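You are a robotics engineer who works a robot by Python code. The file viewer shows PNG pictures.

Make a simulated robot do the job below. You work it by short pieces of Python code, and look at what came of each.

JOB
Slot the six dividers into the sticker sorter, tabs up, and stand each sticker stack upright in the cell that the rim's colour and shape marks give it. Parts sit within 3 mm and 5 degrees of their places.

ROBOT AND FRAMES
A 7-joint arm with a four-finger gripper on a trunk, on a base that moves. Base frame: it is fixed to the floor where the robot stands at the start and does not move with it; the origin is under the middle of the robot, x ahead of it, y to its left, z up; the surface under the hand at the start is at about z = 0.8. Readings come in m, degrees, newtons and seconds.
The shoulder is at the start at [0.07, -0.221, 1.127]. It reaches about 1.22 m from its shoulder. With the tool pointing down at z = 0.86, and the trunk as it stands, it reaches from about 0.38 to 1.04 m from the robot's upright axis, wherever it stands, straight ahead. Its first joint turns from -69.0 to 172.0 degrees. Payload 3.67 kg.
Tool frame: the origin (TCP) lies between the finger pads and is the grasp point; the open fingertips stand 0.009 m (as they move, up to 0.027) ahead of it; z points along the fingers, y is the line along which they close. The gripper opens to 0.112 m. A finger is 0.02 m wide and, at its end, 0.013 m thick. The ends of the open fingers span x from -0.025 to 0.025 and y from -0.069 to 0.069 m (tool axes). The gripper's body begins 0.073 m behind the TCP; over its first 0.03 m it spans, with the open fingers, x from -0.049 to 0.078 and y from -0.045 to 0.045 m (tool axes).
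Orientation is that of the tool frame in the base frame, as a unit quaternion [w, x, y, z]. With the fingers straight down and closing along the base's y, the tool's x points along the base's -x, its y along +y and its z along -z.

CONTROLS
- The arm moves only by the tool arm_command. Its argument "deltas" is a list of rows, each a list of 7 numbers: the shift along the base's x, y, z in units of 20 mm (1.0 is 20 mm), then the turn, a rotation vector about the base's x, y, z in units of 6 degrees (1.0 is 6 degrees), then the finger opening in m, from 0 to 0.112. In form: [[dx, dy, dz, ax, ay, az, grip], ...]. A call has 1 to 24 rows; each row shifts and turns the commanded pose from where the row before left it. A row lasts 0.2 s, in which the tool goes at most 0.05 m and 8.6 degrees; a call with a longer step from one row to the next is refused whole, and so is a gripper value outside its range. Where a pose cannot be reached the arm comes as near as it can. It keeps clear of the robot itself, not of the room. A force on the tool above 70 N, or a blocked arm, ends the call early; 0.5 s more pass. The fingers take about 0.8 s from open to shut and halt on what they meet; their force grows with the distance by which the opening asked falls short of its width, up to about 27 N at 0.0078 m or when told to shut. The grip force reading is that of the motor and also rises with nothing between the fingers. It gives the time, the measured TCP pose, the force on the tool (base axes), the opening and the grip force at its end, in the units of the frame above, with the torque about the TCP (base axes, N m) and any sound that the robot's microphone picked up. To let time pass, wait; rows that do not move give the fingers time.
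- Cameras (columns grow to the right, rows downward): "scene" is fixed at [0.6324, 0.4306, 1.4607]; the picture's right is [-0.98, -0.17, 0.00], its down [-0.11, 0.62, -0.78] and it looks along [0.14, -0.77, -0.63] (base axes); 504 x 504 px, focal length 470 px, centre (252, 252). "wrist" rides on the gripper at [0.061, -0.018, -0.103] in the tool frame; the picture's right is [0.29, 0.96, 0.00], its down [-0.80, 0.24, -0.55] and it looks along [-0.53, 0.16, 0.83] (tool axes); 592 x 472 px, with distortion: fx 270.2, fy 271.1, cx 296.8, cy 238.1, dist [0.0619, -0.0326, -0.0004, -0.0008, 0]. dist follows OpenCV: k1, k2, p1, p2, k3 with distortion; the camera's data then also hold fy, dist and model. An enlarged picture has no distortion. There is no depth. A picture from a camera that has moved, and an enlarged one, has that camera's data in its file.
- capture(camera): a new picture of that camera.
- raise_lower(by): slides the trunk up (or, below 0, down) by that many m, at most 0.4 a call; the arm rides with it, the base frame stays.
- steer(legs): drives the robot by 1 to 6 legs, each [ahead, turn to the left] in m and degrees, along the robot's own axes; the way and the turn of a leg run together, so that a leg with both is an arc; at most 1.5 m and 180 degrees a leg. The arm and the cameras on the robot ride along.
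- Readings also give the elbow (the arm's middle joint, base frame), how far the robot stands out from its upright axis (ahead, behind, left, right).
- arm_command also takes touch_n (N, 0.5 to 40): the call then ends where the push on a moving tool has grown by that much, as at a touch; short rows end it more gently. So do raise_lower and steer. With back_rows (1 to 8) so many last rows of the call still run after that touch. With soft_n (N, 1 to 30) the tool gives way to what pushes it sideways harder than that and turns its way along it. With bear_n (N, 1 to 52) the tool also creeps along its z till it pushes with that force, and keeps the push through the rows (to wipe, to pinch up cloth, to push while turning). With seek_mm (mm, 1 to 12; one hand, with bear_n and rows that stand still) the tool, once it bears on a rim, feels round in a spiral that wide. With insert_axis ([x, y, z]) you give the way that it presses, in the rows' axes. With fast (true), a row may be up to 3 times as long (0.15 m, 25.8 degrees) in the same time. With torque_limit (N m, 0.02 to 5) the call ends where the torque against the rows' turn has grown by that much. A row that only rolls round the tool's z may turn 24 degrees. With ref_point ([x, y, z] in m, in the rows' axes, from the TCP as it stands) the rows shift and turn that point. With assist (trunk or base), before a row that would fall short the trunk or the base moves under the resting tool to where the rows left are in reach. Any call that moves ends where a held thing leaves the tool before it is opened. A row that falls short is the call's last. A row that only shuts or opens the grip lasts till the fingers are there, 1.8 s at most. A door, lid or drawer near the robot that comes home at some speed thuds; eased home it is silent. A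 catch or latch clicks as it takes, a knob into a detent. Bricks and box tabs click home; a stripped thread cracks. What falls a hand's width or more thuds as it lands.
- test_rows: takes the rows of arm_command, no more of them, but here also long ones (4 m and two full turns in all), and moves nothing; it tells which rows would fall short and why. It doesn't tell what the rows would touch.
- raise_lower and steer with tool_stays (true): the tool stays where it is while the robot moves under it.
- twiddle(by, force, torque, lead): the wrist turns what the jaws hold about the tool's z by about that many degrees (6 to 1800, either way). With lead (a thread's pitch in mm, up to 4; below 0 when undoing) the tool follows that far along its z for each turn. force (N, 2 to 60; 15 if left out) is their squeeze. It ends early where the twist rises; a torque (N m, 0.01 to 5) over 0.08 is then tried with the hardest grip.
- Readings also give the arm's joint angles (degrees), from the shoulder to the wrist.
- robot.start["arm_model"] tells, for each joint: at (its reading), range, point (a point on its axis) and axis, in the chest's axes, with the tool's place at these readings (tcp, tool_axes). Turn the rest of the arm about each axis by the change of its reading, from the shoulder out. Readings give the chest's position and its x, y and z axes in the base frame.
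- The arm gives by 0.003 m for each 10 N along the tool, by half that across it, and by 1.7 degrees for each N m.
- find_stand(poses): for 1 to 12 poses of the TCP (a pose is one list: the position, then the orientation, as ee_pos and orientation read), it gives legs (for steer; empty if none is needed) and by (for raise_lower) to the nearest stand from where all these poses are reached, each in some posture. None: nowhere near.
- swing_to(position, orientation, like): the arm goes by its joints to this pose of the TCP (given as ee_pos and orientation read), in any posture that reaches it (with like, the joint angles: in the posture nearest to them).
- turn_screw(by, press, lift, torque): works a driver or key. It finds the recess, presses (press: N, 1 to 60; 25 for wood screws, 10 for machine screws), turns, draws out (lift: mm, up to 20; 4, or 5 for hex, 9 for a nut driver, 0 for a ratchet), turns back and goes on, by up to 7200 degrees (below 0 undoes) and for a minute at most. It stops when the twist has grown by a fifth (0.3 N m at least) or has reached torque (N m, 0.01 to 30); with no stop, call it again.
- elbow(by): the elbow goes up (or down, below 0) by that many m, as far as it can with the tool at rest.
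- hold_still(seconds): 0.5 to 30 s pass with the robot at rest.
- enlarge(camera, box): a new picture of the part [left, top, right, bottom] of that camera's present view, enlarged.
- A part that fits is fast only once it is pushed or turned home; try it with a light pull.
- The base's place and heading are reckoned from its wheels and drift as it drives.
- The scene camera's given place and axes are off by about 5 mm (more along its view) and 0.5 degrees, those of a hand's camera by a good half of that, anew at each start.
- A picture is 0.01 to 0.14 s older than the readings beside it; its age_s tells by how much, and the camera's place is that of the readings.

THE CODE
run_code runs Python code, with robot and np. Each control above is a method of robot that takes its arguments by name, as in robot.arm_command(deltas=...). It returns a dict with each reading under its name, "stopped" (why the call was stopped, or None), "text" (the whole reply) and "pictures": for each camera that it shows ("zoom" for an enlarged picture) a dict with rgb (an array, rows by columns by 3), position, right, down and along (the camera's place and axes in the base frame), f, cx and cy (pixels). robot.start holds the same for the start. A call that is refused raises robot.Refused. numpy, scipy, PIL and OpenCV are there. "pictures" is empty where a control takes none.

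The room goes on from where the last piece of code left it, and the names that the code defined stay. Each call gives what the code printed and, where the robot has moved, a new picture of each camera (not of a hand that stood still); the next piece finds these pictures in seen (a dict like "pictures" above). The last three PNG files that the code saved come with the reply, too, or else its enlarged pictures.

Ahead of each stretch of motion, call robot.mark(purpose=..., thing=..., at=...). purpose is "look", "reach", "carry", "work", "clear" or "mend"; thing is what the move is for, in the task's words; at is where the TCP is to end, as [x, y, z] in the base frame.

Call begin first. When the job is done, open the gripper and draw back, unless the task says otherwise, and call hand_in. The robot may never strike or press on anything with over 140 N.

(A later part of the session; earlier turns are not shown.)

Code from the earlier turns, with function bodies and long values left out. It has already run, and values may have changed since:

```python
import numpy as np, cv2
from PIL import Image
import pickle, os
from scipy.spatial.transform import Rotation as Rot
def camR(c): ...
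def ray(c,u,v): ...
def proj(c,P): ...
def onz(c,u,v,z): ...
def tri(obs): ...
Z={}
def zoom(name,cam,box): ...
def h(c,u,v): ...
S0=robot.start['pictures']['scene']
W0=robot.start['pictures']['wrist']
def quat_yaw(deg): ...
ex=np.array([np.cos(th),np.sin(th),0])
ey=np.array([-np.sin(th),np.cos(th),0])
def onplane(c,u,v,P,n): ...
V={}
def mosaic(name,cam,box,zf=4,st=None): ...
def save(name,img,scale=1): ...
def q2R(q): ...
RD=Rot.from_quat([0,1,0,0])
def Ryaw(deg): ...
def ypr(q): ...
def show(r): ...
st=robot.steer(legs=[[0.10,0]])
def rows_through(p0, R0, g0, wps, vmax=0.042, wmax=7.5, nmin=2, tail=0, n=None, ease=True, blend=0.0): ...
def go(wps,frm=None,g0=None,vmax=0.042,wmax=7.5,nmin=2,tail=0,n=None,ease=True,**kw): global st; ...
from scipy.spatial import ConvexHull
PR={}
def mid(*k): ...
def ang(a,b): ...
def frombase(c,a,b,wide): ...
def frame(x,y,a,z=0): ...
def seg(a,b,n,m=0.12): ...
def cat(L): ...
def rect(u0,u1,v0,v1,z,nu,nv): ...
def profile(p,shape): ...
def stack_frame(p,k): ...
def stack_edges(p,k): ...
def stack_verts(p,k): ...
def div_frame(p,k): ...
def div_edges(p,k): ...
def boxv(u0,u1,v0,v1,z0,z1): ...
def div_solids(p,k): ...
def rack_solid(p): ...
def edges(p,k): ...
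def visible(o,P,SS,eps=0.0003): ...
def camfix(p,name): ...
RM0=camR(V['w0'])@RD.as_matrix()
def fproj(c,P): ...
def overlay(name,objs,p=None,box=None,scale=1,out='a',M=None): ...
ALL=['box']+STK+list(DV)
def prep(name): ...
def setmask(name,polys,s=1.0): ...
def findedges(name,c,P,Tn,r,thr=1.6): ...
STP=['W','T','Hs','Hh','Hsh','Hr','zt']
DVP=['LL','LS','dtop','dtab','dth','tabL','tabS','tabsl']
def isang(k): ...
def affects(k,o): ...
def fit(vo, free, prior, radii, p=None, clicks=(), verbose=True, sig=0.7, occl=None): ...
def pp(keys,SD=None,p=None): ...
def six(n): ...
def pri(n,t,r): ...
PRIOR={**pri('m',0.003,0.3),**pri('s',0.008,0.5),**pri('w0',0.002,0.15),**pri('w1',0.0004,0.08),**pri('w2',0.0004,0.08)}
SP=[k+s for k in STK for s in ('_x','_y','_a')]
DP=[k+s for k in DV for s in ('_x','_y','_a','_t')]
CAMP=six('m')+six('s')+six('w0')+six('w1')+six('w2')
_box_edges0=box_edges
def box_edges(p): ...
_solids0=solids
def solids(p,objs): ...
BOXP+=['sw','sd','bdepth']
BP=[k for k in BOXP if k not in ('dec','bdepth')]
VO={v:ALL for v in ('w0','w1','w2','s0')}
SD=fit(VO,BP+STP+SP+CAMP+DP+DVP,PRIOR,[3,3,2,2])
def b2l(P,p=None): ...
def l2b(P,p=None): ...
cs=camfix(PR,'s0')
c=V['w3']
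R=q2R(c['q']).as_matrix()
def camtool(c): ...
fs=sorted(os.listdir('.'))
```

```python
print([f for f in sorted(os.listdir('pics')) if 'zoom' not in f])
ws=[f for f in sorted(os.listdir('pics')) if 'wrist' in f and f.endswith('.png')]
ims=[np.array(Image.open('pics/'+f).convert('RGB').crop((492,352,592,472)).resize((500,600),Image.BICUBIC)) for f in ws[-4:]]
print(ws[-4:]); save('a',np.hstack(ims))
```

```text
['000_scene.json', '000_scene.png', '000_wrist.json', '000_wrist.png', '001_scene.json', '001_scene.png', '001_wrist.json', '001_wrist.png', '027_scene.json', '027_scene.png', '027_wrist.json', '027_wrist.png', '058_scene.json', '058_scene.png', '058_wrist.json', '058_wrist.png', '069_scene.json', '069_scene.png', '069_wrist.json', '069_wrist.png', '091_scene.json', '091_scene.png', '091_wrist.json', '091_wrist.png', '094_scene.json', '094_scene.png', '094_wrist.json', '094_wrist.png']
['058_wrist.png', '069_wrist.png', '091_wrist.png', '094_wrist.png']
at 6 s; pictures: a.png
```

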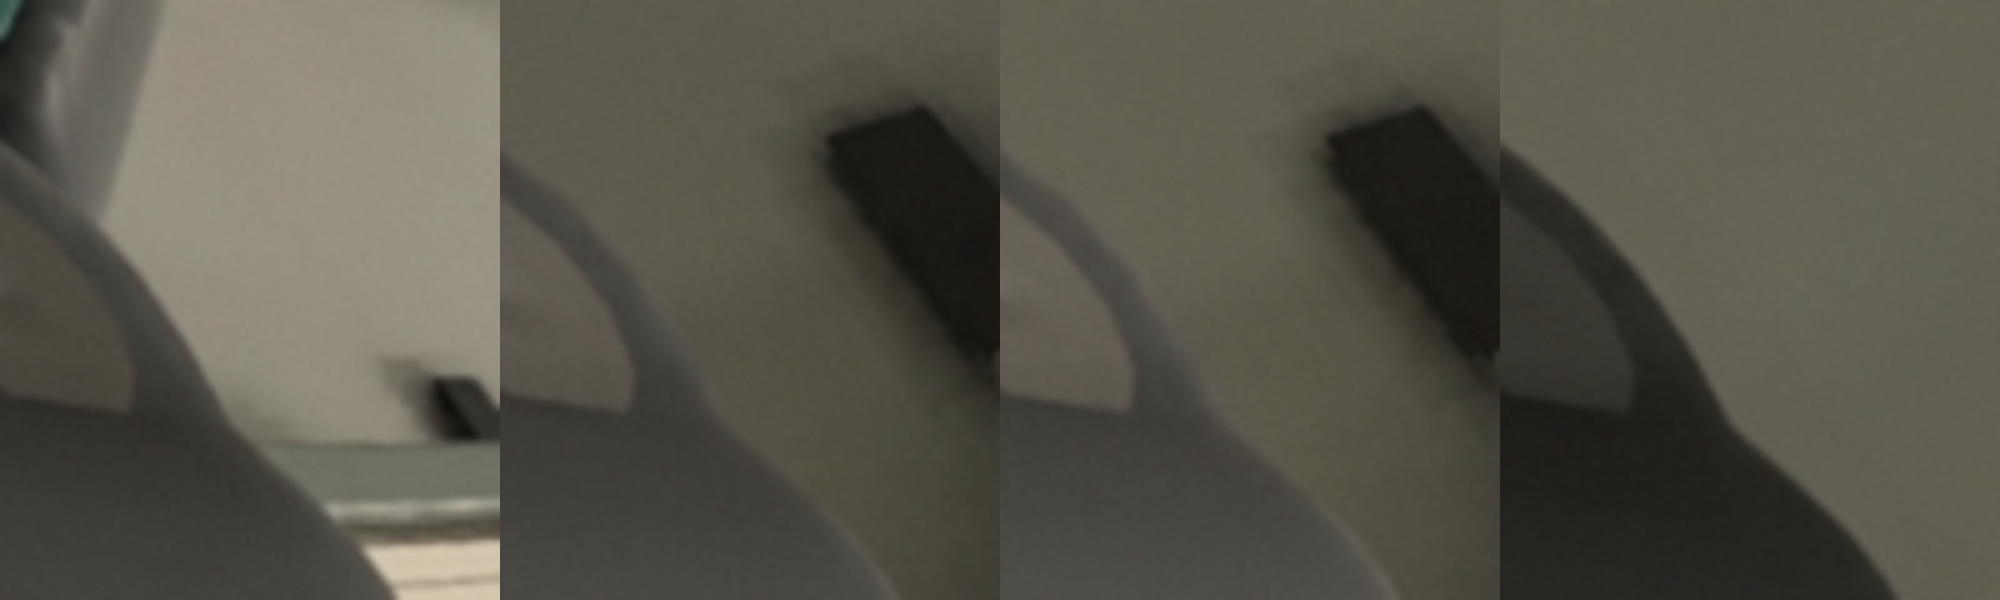

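```python
def rawcam(name):
    c=dict(W0); c.update({k:V[name][k] for k in ('position','right','down','along')}); return c
c1=rawcam('w1');c2=rawcam('w2')
for nm,(sa,sb),ws_ in (('low',((95.1,207.1),(23.6,340)),[(546,440.6),(590,440.0)]),('top',((92.7,194.3),(11.8,340)),[(560,452.6),(590,452)])):
    o,d1=ray(S0,*sa);_,d2=ray(S0,*sb);n=np.cross(d1,d2);n/=np.linalg.norm(n); o=o+[0.007,0.002,0.003]
    Q=[onplane(c1,*w,o,n) for w in ws_]; z=np.mean([q[2] for q in Q])
    E_=o+d1*(z-o[2])/d1[2]
    print(nm,Q,'end',E_,'x_table',E_@ex,'y_table',E_@ey)
print('bracket',tri([(c1,579,428),(c2,558,379)]),tri([(c1,586,427.5),(c2,577,373)]))
setmask('w3',[[(745,430),(835,445),(825,560),(735,860),(670,981),(200,981),(430,860),(620,610),(630,530),(700,510)],[(915,478),(1000,495),(1035,605),(1125,660),(1250,981),(860,981),(830,880),(828,700),(870,620),(878,570)]],1/0.7)
PRIOR.update(pri('w3',0.0004,0.08)); CAMP+=six('w3'); VO['w3']=ALL
for k in ('L1','L2'): PR[k+'_t']=0
SD=fit(VO,six('w3'),pri('w3',0.003,0.3),[14,10,6,4])
SD=fit(VO,BP+STP+SP+CAMP+DP+DVP,PRIOR,[4,3,2,2])
pp(BP+STP,SD); pp(CAMP,SD);pp(DVP,SD);pp(DP,SD)
overlay('w3',ALL,scale=0.8)
```

```text
low [array([0.9258, 0.113 , 1.1006]), array([0.9189, 0.1706, 1.0989])] end [ 0.9521 -0.0729  1.0997] x_table 0.9277956964764764 y_table -0.22579998273666493
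top [array([0.9298, 0.1284, 1.1092]), array([0.9244, 0.1667, 1.109 ])] end [ 0.9616 -0.0902  1.1091] x_table 0.934345573041912 y_table -0.24441844960420858
bracket (array([ 0.7168, -0.167 ,  1.1949]), [0.007038604923129688, 0.007038604923129689]) (array([ 0.7123, -0.1727,  1.1973]), [0.0070774146976461776, 0.007077414697646337])
w0 1220 med 0.24 in1 0.92 | w1 1275 med 0.24 in1 0.9 | w2 789 med 0.27 in1 0.85 | s0 1184 med 0.19 in1 0.92 | w3 509 med 0.43 in1 0.79 | 
w0 1192 med 0.25 in1 0.93 | w1 1226 med 0.24 in1 0.93 | w2 766 med 0.28 in1 0.87 | s0 1151 med 0.19 in1 0.94 | w3 507 med 0.23 in1 0.89 | 
bx=727.82(0.67)  by=-172.21(0.69)  byaw=9.33(0.16)  bz=842.34(1.46)  ba=53.88(0.13)  bb=138.08(0.33)  pv=55.62(0.13)  pu=38.27(0.10)  cu0=-75.27(0.18)  cu1=-58.21(0.14)  cl=20.78(0.06)  sq0=146.34(0.36)  sq1=167.23(0.41)  sqw=11.68(0.06)  sw=1.26(0.02)  sd=3.44(0.05)  W=49.57(0.12)  T=17.82(0.05)  Hs=49.75(1.45)  Hh=59.74(1.45)  Hsh=29.98(1.46)  Hr=55.63(1.45)  zt=818.59(0.49)
m_tx=1.43(0.66)  m_ty=1.90(0.70)  m_tz=0.29(1.53)  m_rx=-0.10(0.04)  m_ry=0.24(0.04)  m_rz=-0.12(0.16)  s_tx=5.71(2.22)  s_ty=11.28(1.96)  s_tz=6.70(1.89)  s_rx=0.17(0.02)  s_ry=-0.02(0.02)  s_rz=-0.09(0.16)  w0_tx=3.46(0.46)  w0_ty=0.15(0.50)  w0_tz=-0.47(0.25)  w0_rx=-0.02(0.04)  w0_ry=0.09(0.04)  w0_rz=0.03(0.04)  w1_tx=-0.39(0.34)  w1_ty=0.04(0.34)  w1_tz=0.78(0.24)  w1_rx=0.00(0.04)  w1_ry=-0.15(0.04)  w1_rz=-0.00(0.04)  w2_tx=0.34(0.26)  w2_ty=-0.24(0.26)  w2_tz=-0.99(0.21)  w2_rx=0.03(0.04)  w2_ry=0.04(0.04)  w2_rz=-0.03(0.04)  w3_tx=-0.11(0.34)  w3_ty=0.17(0.34)  w3_tz=0.68(0.28)  w3_rx=0.03(0.04)  w3_ry=-0.02(0.04)  w3_rz=0.03(0.04)
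LL=281.98(0.69)  LS=111.21(0.27)  dtop=892.01(1.44)  dtab=10.96(0.05)  dth=2.03(0.02)  tabL=16.96(0.08)  tabS=10.93(0.06)  tabsl=2.94(0.10)
L1_x=1004.16(0.63)  L1_y=-158.47(0.62)  L1_a=11.83(0.16)  L1_t=-0.21(0.19)  L2_x=1054.71(0.71)  L2_y=-148.01(0.71)  L2_a=11.83(0.16)  L2_t=-0.25(0.24)  S1R_x=965.02(0.74)  S1R_y=-85.53(0.69)  S1R_a=11.86(0.17)  S1R_t=4.52(0.20)  S2R_x=1015.50(0.80)  S2R_y=-74.86(0.76)  S2R_a=11.86(0.17)  S2R_t=3.75(0.30)  S1L_x=997.65(0.50)  S1L_y=-241.11(0.52)  S1L_a=11.82(0.17)  S1L_t=4.38(0.31)  S2L_x=1048.22(0.59)  S2L_y=-230.48(0.62)  S2L_a=11.82(0.17)  S2L_t=4.40(0.33)
at 6 s; pictures: a.png
```

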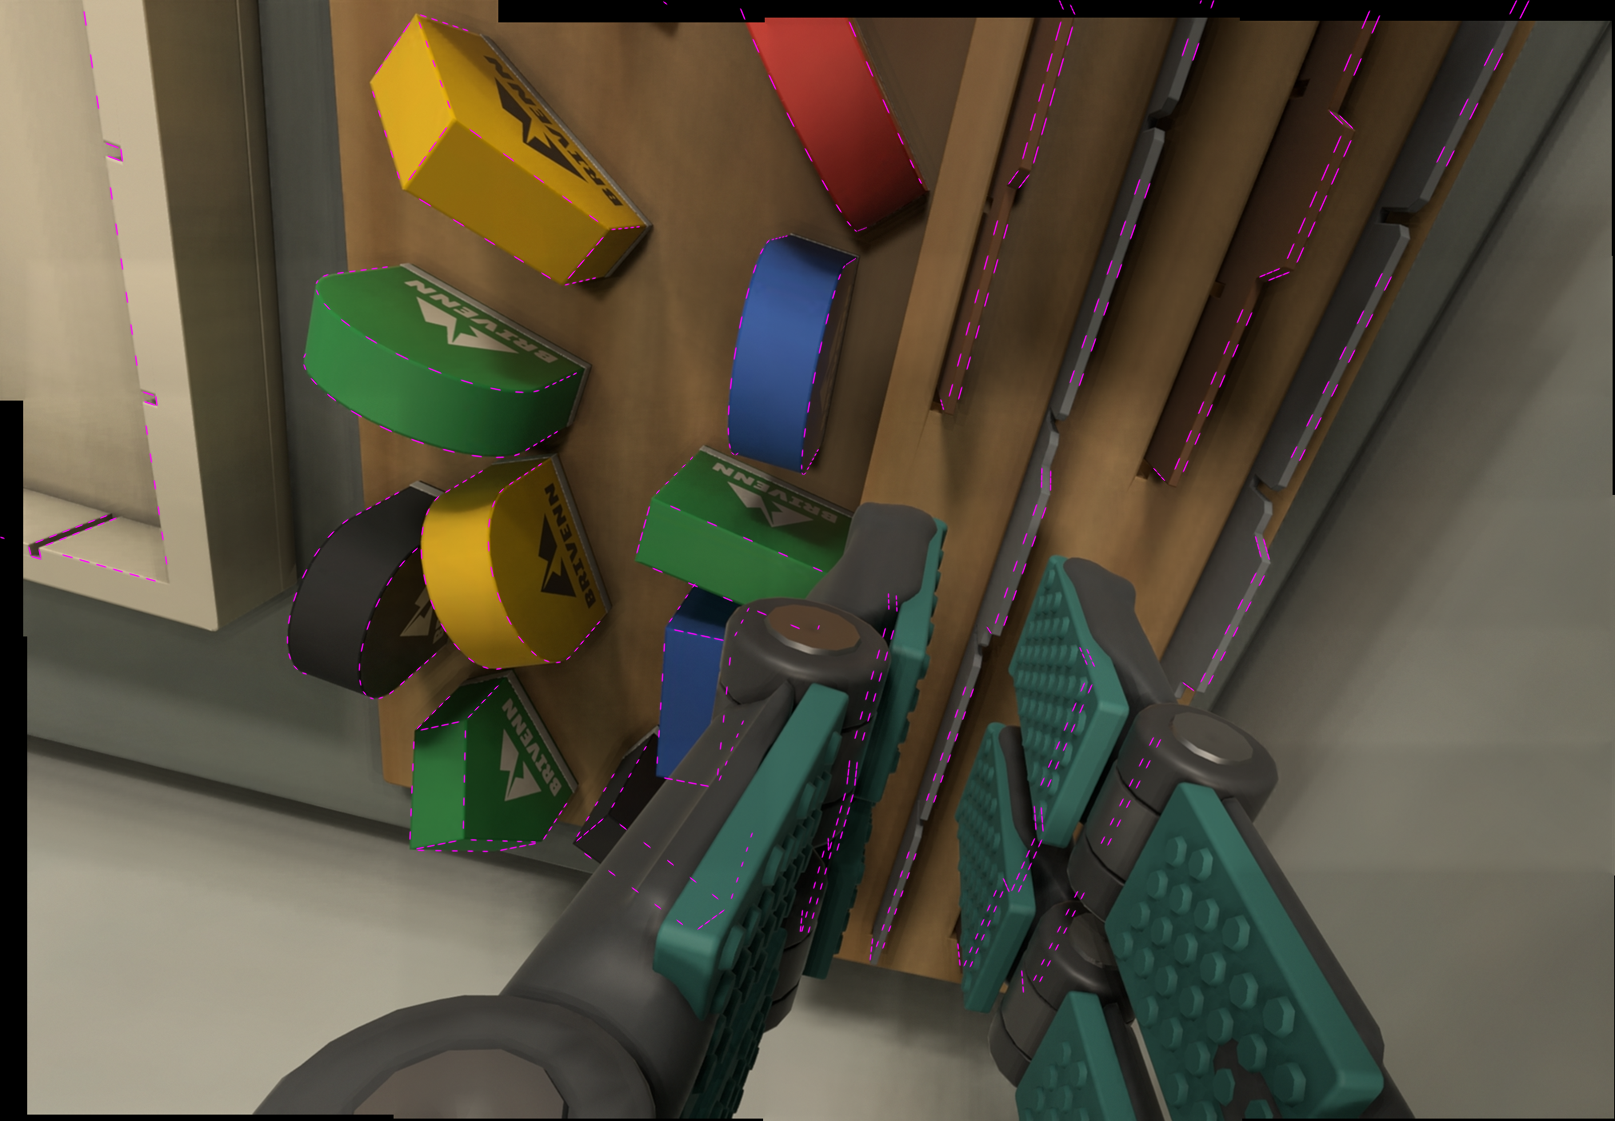

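```python
save('a',V['s3']['rgb'][290:520,130:380],4)
c=mosaic('s3b','scene',[0,170,130,420],5); save('b',c['rgb'])
im=np.array(Image.open('pics/058_wrist.png').convert('RGB')).astype(float)
print(im[434:468,566:570].mean(1).round(0).T); print(im[434:468,588:592].mean(1).round(0).T)
for xw in (1.0,1.06):
    print(xw,onplane(c1,579,428,ex*xw,ex),onplane(c2,558,379,ex*xw,ex),onplane(c1,586,427.5,ex*xw,ex),onplane(c2,577,373,ex*xw,ex))
print(ray(c1,579,428),ray(c2,558,379), proj(c1,ray(c1,579,428)[0]+ray(c1,579,428)[1]))
cw=camfix(PR,'w3'); print('wall foot',[onz(cw,u/0.7,v/0.7,0.807)@ex for u,v in ((1400,25),(1200,330),(1060,580))])
```

```text
[[144. 144. 144. 144. 144. 141. 125. 103. 107. 111. 111. 112. 112. 113. 112. 111. 110. 113. 134. 159. 148. 126. 109.  84.  90. 108. 126. 170. 202.
  202. 189. 171. 147. 124.]
 [138. 138. 138. 138. 138. 136. 122. 102. 106. 111. 111. 112. 112. 113. 112. 112. 110. 113. 132. 158. 146. 124. 107.  80.  85. 101. 118. 160. 191.
  190. 178. 161. 139. 118.]
 [122. 123. 123. 122. 123. 122. 108.  89.  94. 100. 100. 100. 100. 102. 101. 100.  98. 100. 119. 144. 131. 110.  94.  68.  72.  86. 100. 140. 170.
  170. 158. 143. 124. 105.]]
[[ 53.  51.  52.  52.  51.  56.  78. 100. 110. 111. 111. 112. 112. 111. 111. 112. 112. 128. 151. 140. 114.  95.  82.  84.  90. 115. 178. 206. 211.
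  210. 210. 212. 203. 183.]
 [ 52.  49.  50.  50.  49.  54.  78. 101. 110. 112. 111. 112. 113. 112. 112. 112. 112. 128. 150. 138. 111.  92.  78.  79.  82. 106. 168. 195. 198.
  196. 196. 198. 190. 170.]
 [ 46.  45.  46.  47.  45.  48.  70.  90.  99.  99.  98.  99. 100. 100. 100. 100. 101. 116. 137. 125.  98.  80.  66.  66.  70.  90. 148. 172. 174.
  172. 172. 174. 166. 146.]]
1.0 [0.9717 0.254  1.0563] [ 1.0237 -0.0635  1.0539] [0.9698 0.2658 1.0556] [ 1.0219 -0.0524  1.0537]
1.06 [1.0195 0.3336 1.0288] [ 1.0813 -0.0441  1.0288] [1.0172 0.3473 1.028 ] [ 1.0791 -0.0302  1.0286]
(array([ 0.6812, -0.2299,  1.2234]), array([ 0.4935,  0.8221, -0.2839])) (array([ 0.792 , -0.1415,  1.1546]), array([ 0.8762,  0.2951, -0.3809])) [[579.0001 428.0001]]
wall foot [np.float64(1.0689427527437692), np.float64(1.0612055010672026), np.float64(1.0613266318044292)]
at 6 s; pictures: a.png, b.png
```

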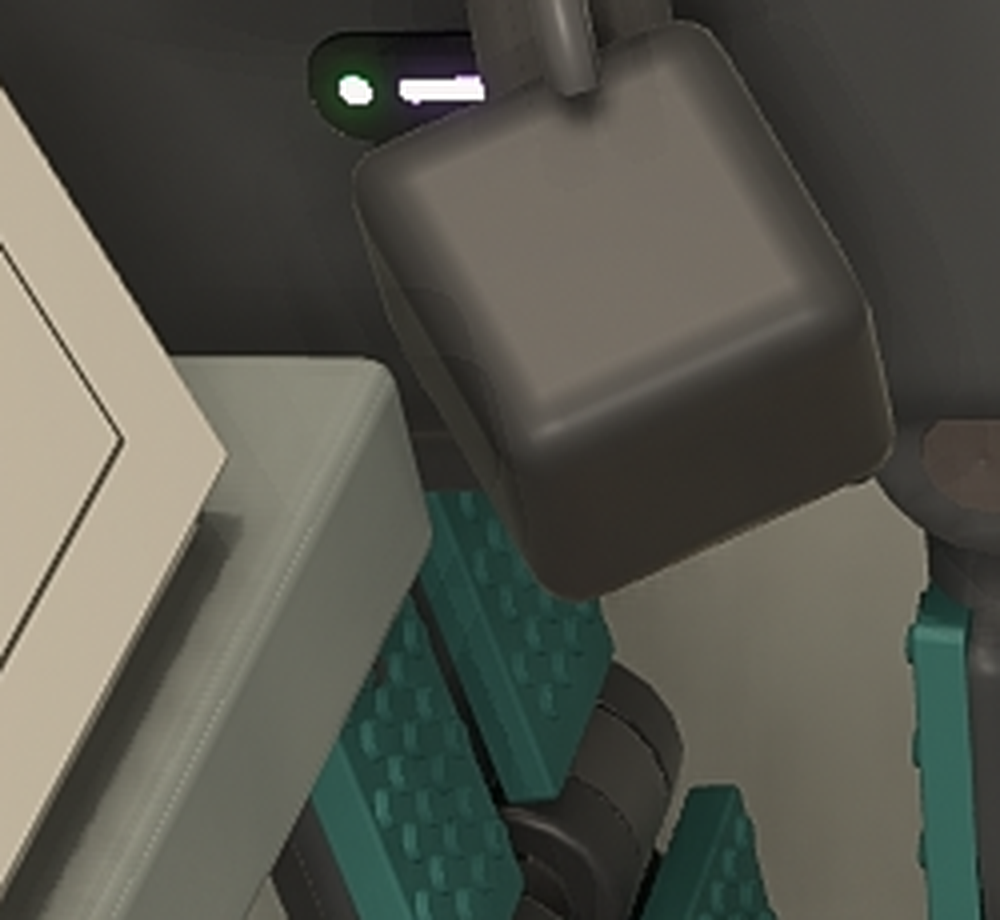

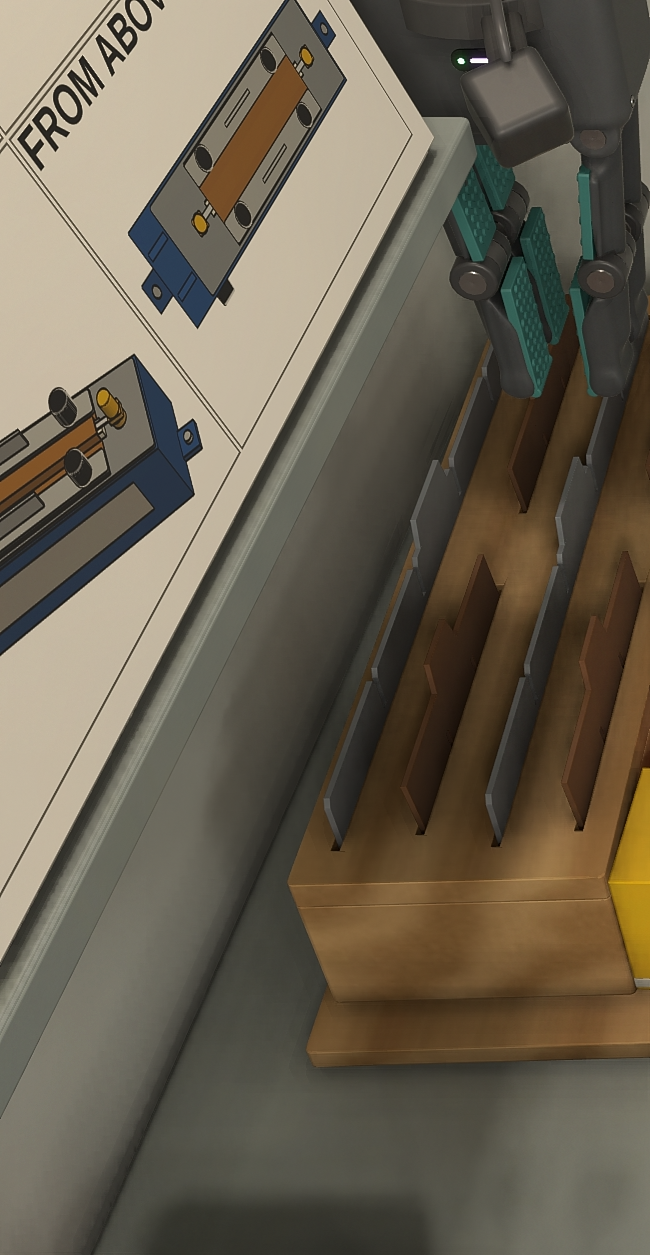

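```python
import json
r=robot.capture(camera='wrist'); print(r['text']); print({k:v for k,v in r['pictures']['wrist'].items() if k!='rgb'})
print({k:v for k,v in st['pictures']['wrist'].items() if k!='rgb'})
print({k:V['w3'][k] for k in ('position','right','down','along')})
print(st['text'])
cs=camfix(PR,'s3b'); cw=camfix(PR,'w1'); c1=dict(W0); c1.update({k:cw[k] for k in ('position','right','down','along')})
o,d1=ray(cs,477,163);_,d2=ray(cs,0,1117);n=np.cross(d1,d2);n/=np.linalg.norm(n)
for w in ((568,440.2),(590,439.9)):
    Q=onplane(c1,*w,o,n); E_=o+d1*(Q[2]-o[2])/d1[2]; print(Q,Q@ex,'end',E_,E_@ex,E_@ey)
print('dir of ledge',np.degrees(np.arctan2(*(np.cross(n,[0,0,1])[[0,1]]*[-1,1]))))
print('top corner',onplane(cs,468,120,E_,ey),'poster corner',onz(cs,433,137,E_[2]+0.02)@np.array([ex,ey]).T)
```

```text
taken
{'position': array([ 0.9577, -0.1069,  1.0891]), 'right': array([0.877 , 0.4805, 0.0063]), 'down': array([ 0.3966, -0.7311,  0.5552]), 'along': array([ 0.2713, -0.4843, -0.8318]), 'f': 270.2, 'cx': 296.8, 'cy': 238.1, 'fy': 271.1, 'dist': array([ 0.0619, -0.0326, -0.0004, -0.0008,  0.    ]), 'model': 'radial', 'age_s': 0.112}
Traceback (most recent call last):
  File "code22", line 4, in <module>
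    print({k:v for k,v in st['pictures']['wrist'].items() if k!='rgb'})
                          ~~~~~~~~~~~~~~^^^^^^^^^
KeyError: 'wrist'
at 6 s; pictures: none, as the robot has not moved
```

```python
print(st['text']); print({k:v for k,v in seen['wrist'].items() if k!='rgb'}); print(V['w3']['position'], r.keys())
cs=camfix(PR,'s3b'); cw=camfix(PR,'w1'); c1=dict(W0); c1.update({k:cw[k] for k in ('position','right','down','along')})
o,d1=ray(cs,477,163);_,d2=ray(cs,0,1117);n=np.cross(d1,d2);n/=np.linalg.norm(n)
for w in ((568,440.2),(590,439.9)):
    Q=onplane(c1,*w,o,n); E_=o+d1*(Q[2]-o[2])/d1[2]; print(Q,Q@ex,'end',E_,E_@ex,E_@ey)
print('dir of ledge',np.degrees(np.arctan2(*(np.cross(n,[0,0,1])[[0,1]]*[-1,1]))))
print('top corner',onplane(cs,468,120,E_,ey),'poster corner',onz(cs,433,137,E_[2]+0.02)@np.array([ex,ey]).T)
```

```text
time_s: 5.7
ee_pos: [0.9902, -0.1646, 0.9855]
orientation: [0.001, 0.629, 0.777, 0.003]
ft_force: [-0.3, 0.3, 0.1]
torque: [0.02, 0.0, -0.03]
finger_gap: 0.0156
gripper_force: 0.1
joint angles: [132.3, -13.2, -10.7, 78.2, 20.4, -56.3, 68.8]
elbow: [0.5717, -0.109, 1.4418]
joints allow a turn about the tool's z of: [30.0, -290.0]
trunk travel left (down, up): [-0.575, 0.265]
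robot x, y, heading: [0.0986, -0.0002, 0.0]
stands out: [0.946, 0.28, 0.3, 0.302]
chest position: [0.1017, -0.0006, 1.1277]
chest axes: [[1.0, -0.0021, -0.0004], [0.0021, 1.0, 0.0002], [0.0004, -0.0002, 1.0]]
{'position': array([ 0.9577, -0.1069,  1.0891]), 'right': array([0.877 , 0.4805, 0.0063]), 'down': array([ 0.3966, -0.7311,  0.5552]), 'along': array([ 0.2713, -0.4843, -0.8318]), 'f': 270.2, 'cx': 296.8, 'cy': 238.1, 'fy': 271.1, 'dist': array([ 0.0619, -0.0326, -0.0004, -0.0008,  0.    ]), 'model': 'radial', 'age_s': 0.112}
[ 0.9577 -0.1069  1.0891] dict_keys(['stopped', 'text', 'taken', 'pictures'])
[0.9221 0.1475 1.0989] 0.9337670751030782 end [ 0.9585 -0.0787  1.0989] 0.9331912573165726 -0.2325383693880329
[0.9175 0.1758 1.0989] 0.9338624043952943 end [ 0.9585 -0.0787  1.0989] 0.9332142615069796 -0.23259442686549167
dir of ledge -170.84402434782476
top corner [ 0.958  -0.0788  1.1132] poster corner [ 0.9362 -0.2147]
at 6 s; pictures: none, as the robot has not moved
```

```python
MT=np.array([0.0610,-0.0180,-0.1035])
def toolpose(name,p=None):
    p=p or PR;c=V[name];Rt=camR(c).T@RM0
    dR=Rot.from_rotvec(np.radians([p.get(name+'_r'+a,0) for a in 'xyz'])).as_matrix()
    o=np.array(c['position'])+[p.get(name+'_t'+a,0) for a in 'xyz']
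    Rt=dR@Rt
    return o-Rt@MT,Rt
for fr in (['f_wrist'],['f_wrist','f_scene']):
    q=dict(PR); P2=dict(PRIOR); P2.update({k:(0,0.01) for k in fr})
    SDq=fit(VO,BP+STP+SP+CAMP+DP+DVP+fr,P2,[2,2],p=q); pp(fr+['bx','by','bz','byaw','pv','LL','dtop']+CAMP,SDq,q)
o3,R3=toolpose('w3'); cs=camfix(PR,'s3')
for nm,uv,xp in [('padtip+',(313,711),.025),('out+',(266,685),.022),('bot+',(290,713),.02),('knuckle+',(231,576),.025),('knuckle+out',(205,570),.022),('padtip-',(371,708),.025),('out-',(421,690),.02),('knuckle-',(388,573),.025),('pivot-',(375,405),.025),('padtop+',(291,548),.025),('padtop-',(353,548),.025)]:
    print(nm,((onplane(cs,*uv,o3+R3[:,0]*xp,R3[:,0])-o3)@R3*1000).round(1))
cw=camfix(PR,'w3')
for nm,a,b in [('padtip+',(313,711),(921/.7,488/.7)),('knuckle+',(231,576),(1060/.7,645/.7)),('knuckle-',(388,573),(711/.7,549/.7)),('padtip-',(371,708),(827/.7,458/.7))]:
    P,e=tri([(cs,*a),(cw,*b)]); print('tri',nm,((P-o3)@R3*1000).round(1),np.round(e,4))
o2,R2=toolpose('w2'); cs2=camfix(PR,'s2'); cw2=camfix(PR,'w2')
for nm,a,b in [('padtip+',(275,803),(982/.75,550/.75)),('knuckle+',(217,665),(1181/.75,735/.75)),('knuckle-',(497,553),(395/.75,520/.75)),('padtip-',(471,718),(607/.75,436/.75))]:
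    P,e=tri([(cs2,*a),(cw2,*b)]); print('tri w2',nm,((P-o2)@R2*1000).round(1),np.round(e,4))
for nm,a,b in [('screwA',(283,215),(170,212)),('led',(316,322),(219,312)),('cam1',(507,245),(305,295)),('cam2',(571,297),(350,398)),('cam3',(500,403),(272,438))]:
    c_a=dict(cs2); c_b=dict(cs)
    for c_,o_,R_ in ((c_a,o2,R2),(c_b,o3,R3)):
        c_['position']=(c_['position']-o_)@R_
        for k in ('right','down','along'): c_[k]=c_[k]@R_
    P,e=tri([(c_a,*a),(c_b,*b)]); print(nm,(P*1000).round(1),np.round(e,4))
for nm,uv in [('bodyR',(460,170)),('bodyL',(75,190))]: print(nm,((onplane(cs2,*uv,o2,cs2['along']*[1,1,0]/np.linalg.norm(cs2['along'][:2]))-o2)@R2*1000).round(1))
cu=Z['u2']; d=np.linalg.norm(o3-R3[:,2]*0.2215-cs['position']); print('ball radius',64/cu['f']*((o3-R3[:,2]*0.2215-cs['position'])@cs['along']),proj(cu,o3-R3[:,2]*0.2215-[0.006,0.011,0.007]))
```

```text
w0 1191 med 0.24 in1 0.94 | w1 1227 med 0.24 in1 0.93 | w2 765 med 0.28 in1 0.87 | s0 1152 med 0.19 in1 0.94 | w3 505 med 0.23 in1 0.9 | 
f_wrist=-0.08(0.57)  bx=727.79(0.67)  by=-172.17(0.69)  bz=841.88(1.46)  byaw=9.32(0.16)  pv=55.64(0.14)  LL=282.05(0.70)  dtop=891.57(1.44)  m_tx=1.47(0.66)  m_ty=1.95(0.70)  m_tz=0.67(1.53)  m_rx=-0.10(0.04)  m_ry=0.24(0.04)  m_rz=-0.12(0.16)  s_tx=5.64(2.23)  s_ty=11.51(1.98)  s_tz=6.40(1.91)  s_rx=0.17(0.02)  s_ry=-0.02(0.02)  s_rz=-0.09(0.16)  w0_tx=3.42(0.46)  w0_ty=0.18(0.50)  w0_tz=-0.48(0.25)  w0_rx=-0.02(0.04)  w0_ry=0.09(0.04)  w0_rz=0.03(0.04)  w1_tx=-0.40(0.34)  w1_ty=0.04(0.34)  w1_tz=0.78(0.24)  w1_rx=0.00(0.04)  w1_ry=-0.15(0.04)  w1_rz=-0.01(0.04)  w2_tx=0.36(0.26)  w2_ty=-0.25(0.26)  w2_tz=-0.98(0.21)  w2_rx=0.03(0.04)  w2_ry=0.04(0.04)  w2_rz=-0.03(0.04)  w3_tx=-0.11(0.34)  w3_ty=0.18(0.34)  w3_tz=0.66(0.29)  w3_rx=0.03(0.04)  w3_ry=-0.03(0.04)  w3_rz=0.03(0.04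)
w0 1191 med 0.25 in1 0.94 | w1 1227 med 0.24 in1 0.92 | w2 767 med 0.28 in1 0.87 | s0 1152 med 0.19 in1 0.94 | w3 505 med 0.23 in1 0.9 | 
f_wrist=-0.09(0.58)  f_scene=-0.22(1.24)  bx=727.79(0.67)  by=-172.18(0.69)  bz=841.89(1.46)  byaw=9.32(0.16)  pv=55.64(0.14)  LL=282.05(0.70)  dtop=891.58(1.44)  m_tx=1.46(0.66)  m_ty=1.95(0.70)  m_tz=0.66(1.53)  m_rx=-0.10(0.04)  m_ry=0.24(0.04)  m_rz=-0.12(0.16)  s_tx=5.68(2.24)  s_ty=11.36(2.12)  s_tz=6.29(2.01)  s_rx=0.17(0.02)  s_ry=-0.02(0.02)  s_rz=-0.09(0.16)  w0_tx=3.43(0.46)  w0_ty=0.18(0.50)  w0_tz=-0.47(0.25)  w0_rx=-0.02(0.04)  w0_ry=0.09(0.04)  w0_rz=0.03(0.04)  w1_tx=-0.40(0.34)  w1_ty=0.04(0.34)  w1_tz=0.78(0.24)  w1_rx=0.00(0.04)  w1_ry=-0.15(0.04)  w1_rz=-0.01(0.04)  w2_tx=0.36(0.26)  w2_ty=-0.25(0.26)  w2_tz=-0.98(0.21)  w2_rx=0.03(0.04)  w2_ry=0.04(0.04)  w2_rz=-0.03(0.04)  w3_tx=-0.11(0.34)  w3_ty=0.17(0.34)  w3_tz=0.66(0.29)  w3_rx=0.03(0.04)  w3_ry=-0.03(0.04)  w3_rz=0.03(0.04)
padtip+ [25.   8.7 21.8]
out+ [22.  21.2 14.4]
bot+ [20.  17.1 26.3]
knuckle+ [ 25.   22.2 -26. ]
knuckle+out [ 22.   30.  -26.1]
padtip- [25.  -7.9 21.1]
out- [ 20.  -21.6  18.7]
knuckle- [ 25.  -20.7 -26.2]
pivot- [ 25.  -26.5 -80.5]
padtop+ [ 25.    4.1 -35.1]
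padtop- [ 25.  -12.6 -34.7]
tri padtip+ [23.1  9.5 23.3] [0.0001 0.0001]
tri knuckle+ [ 25.3  21.9 -26.1] [0.0003 0.0003]
tri knuckle- [ 25.2 -20.3 -26. ] [0.0005 0.0005]
tri padtip- [23.8 -7.3 22.1] [0.0001 0.0001]
tri w2 padtip+ [23.2 31.7 22. ] [0.0001 0.0001]
tri w2 knuckle+ [ 24.9  43.7 -27.3] [0. 0.]
tri w2 knuckle- [ 25.3 -41.6 -27.7] [0.0003 0.0003]
tri w2 padtip- [ 24.3 -29.6  20.6] [0.0006 0.0006]
screwA [  28.2   13.3 -139.8] [0.0001 0.0001]
led [  27.8    7.3 -110.9] [0.0001 0.0001]
cam1 [  61.2  -25.6 -133.8] [0.0007 0.0007]
cam2 [  74.2  -35.7 -117.9] [0.0038 0.0038]
cam3 [  72.9  -13.8 -101.3] [0. 0.]
bodyR [  27.6  -35.9 -136.9]
bodyL [ -29.3   37.2 -132.5]
ball radius 0.045519892783992065 [[173.3409 214.2413]]
at 6 s; pictures: none, as the robot has not moved
```

```python
def vplane(c,uvs):
    o=c['position']; d=np.mean([ray(c,*uv)[1][:2]/np.linalg.norm(ray(c,*uv)[1][:2]) for uv in uvs],0); return o[:2],d/np.linalg.norm(d)
def xing(a,b):
    t=np.linalg.solve(np.array([a[1],-b[1]]).T,b[0]-a[0]); P=np.r_[a[0]+t[0]*a[1],0]; return P,P@ex,P@ey
save('a',np.clip((V['w2']['rgb'][1150:1324,780:1060].astype(float)-40)*3,0,255).astype(np.uint8),4)
save('b',np.clip((V['s0']['rgb'][0:150,150:330].astype(float)-40)*2.2,0,255).astype(np.uint8),5)
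print(xing(vplane(camfix(PR,'s0'),[(222,0),(234,55)]),vplane(camfix(PR,'w2'),[(684/.75,945/.75),(680/.75,988/.75)])))
PR['pu']=0.0366;PR['sw']=0.0015
SD=fit(VO,['pu','sw','sd'],PRIOR,[2,1.5,1.5]);pp(['pu','sw','sd'],SD)
overlay('w2',['box'],box=(250,270,520,490),scale=4,out='c')
```

```text
(array([ 1.1466, -0.3682,  0.    ]), np.float64(1.0720565839484562), np.float64(-0.5486663339380127))
w0 1179 med 0.25 in1 0.95 | w1 1220 med 0.23 in1 0.93 | w2 756 med 0.27 in1 0.88 | s0 1147 med 0.19 in1 0.95 | w3 503 med 0.24 in1 0.9 | 
pu=38.26(0.05)  sw=1.27(0.02)  sd=3.43(0.04)
at 6 s; pictures: a.png, b.png, c.png
```

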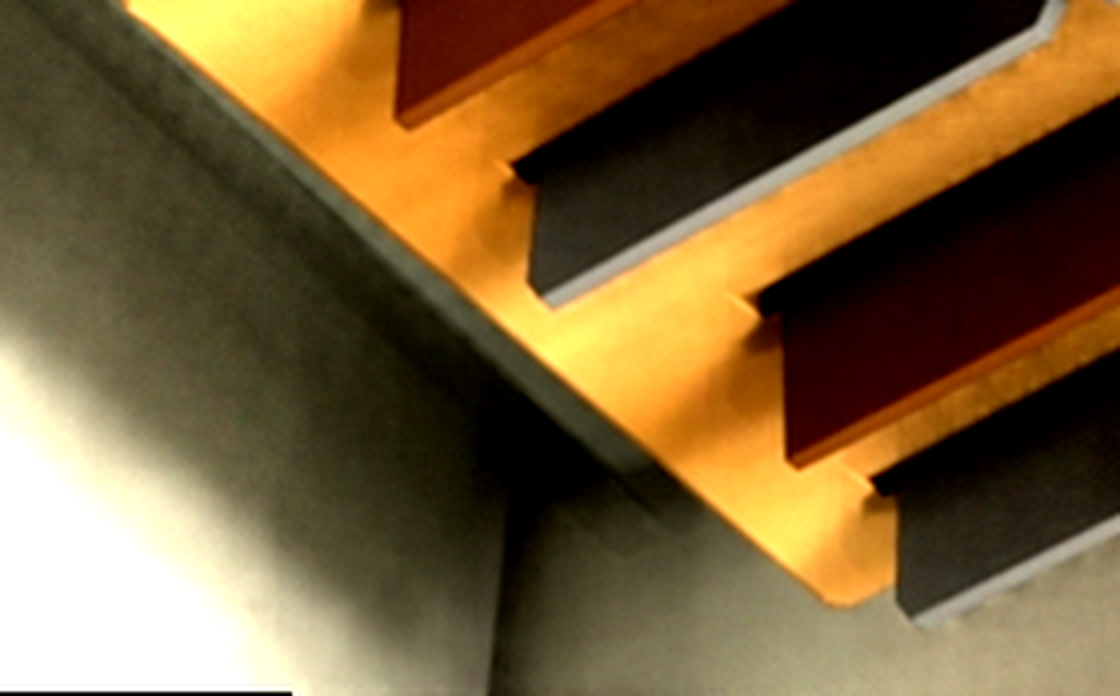

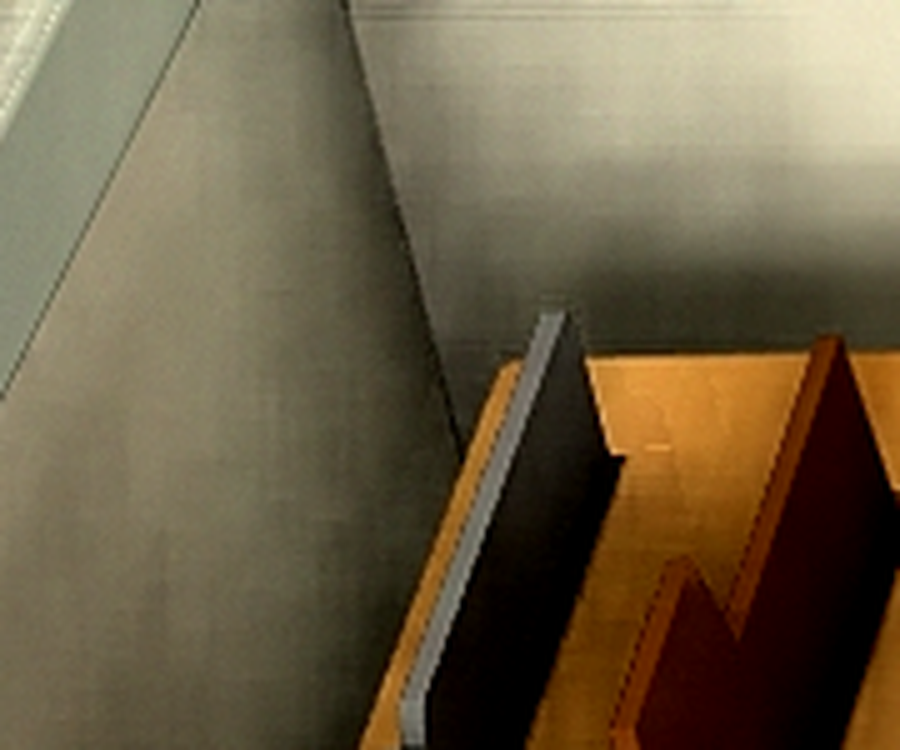

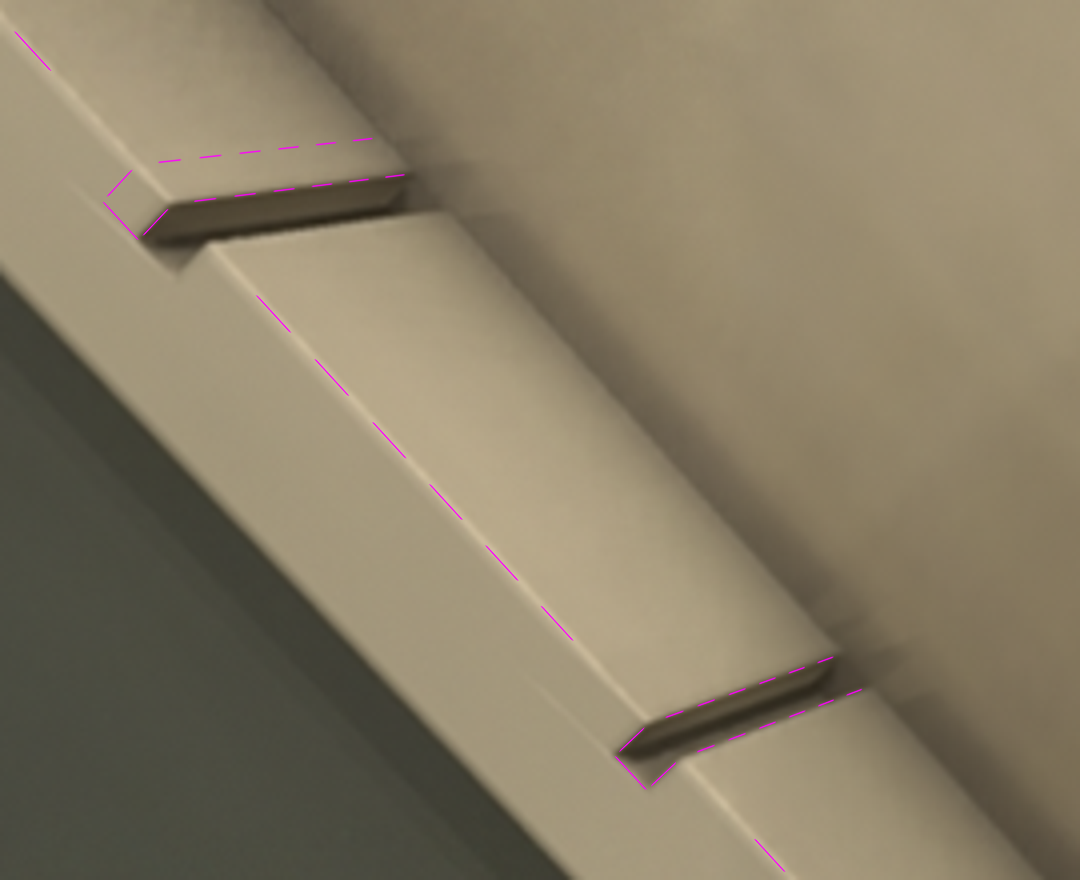

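```python
e=frame(0,0,PR['byaw'])[0][:,0];dd=0.00135
PR['bx']+=dd*e[0];PR['by']+=dd*e[1];PR['ba']-=dd;PR['cu0']-=dd;PR['cu1']-=dd;PR['pu']=0.0355;PR['sw']=0.0014;PR['sqw']-=dd
SD=fit(VO,BP,PRIOR,[3,2,1.5,1.5]);pp(BP,SD)
overlay('w2',['box'],box=(100,100,720,600),scale=2,out='a')
overlay('w1',['box'],box=(860,180,1290,700),scale=2.4,out='b')
overlay('s0',['box'],box=(880,560,1330,850),scale=3,out='c')
```

```text
w0 1221 med 0.24 in1 0.95 | w1 1289 med 0.23 in1 0.93 | w2 775 med 0.25 in1 0.89 | s0 1205 med 0.18 in1 0.94 | w3 503 med 0.25 in1 0.9 | 
bx=729.06(0.01)  by=-172.00(0.01)  byaw=9.33(0.01)  bz=842.34(0.02)  ba=52.61(0.01)  bb=138.07(0.02)  pv=55.62(0.01)  pu=35.74(0.04)  cu0=-76.53(0.02)  cu1=-59.47(0.02)  cl=20.78(0.03)  sq0=146.33(0.08)  sq1=167.23(0.08)  sqw=10.51(0.07)  sw=1.27(0.01)  sd=3.42(0.04)
at 6 s; pictures: a.png, b.png, c.png
```

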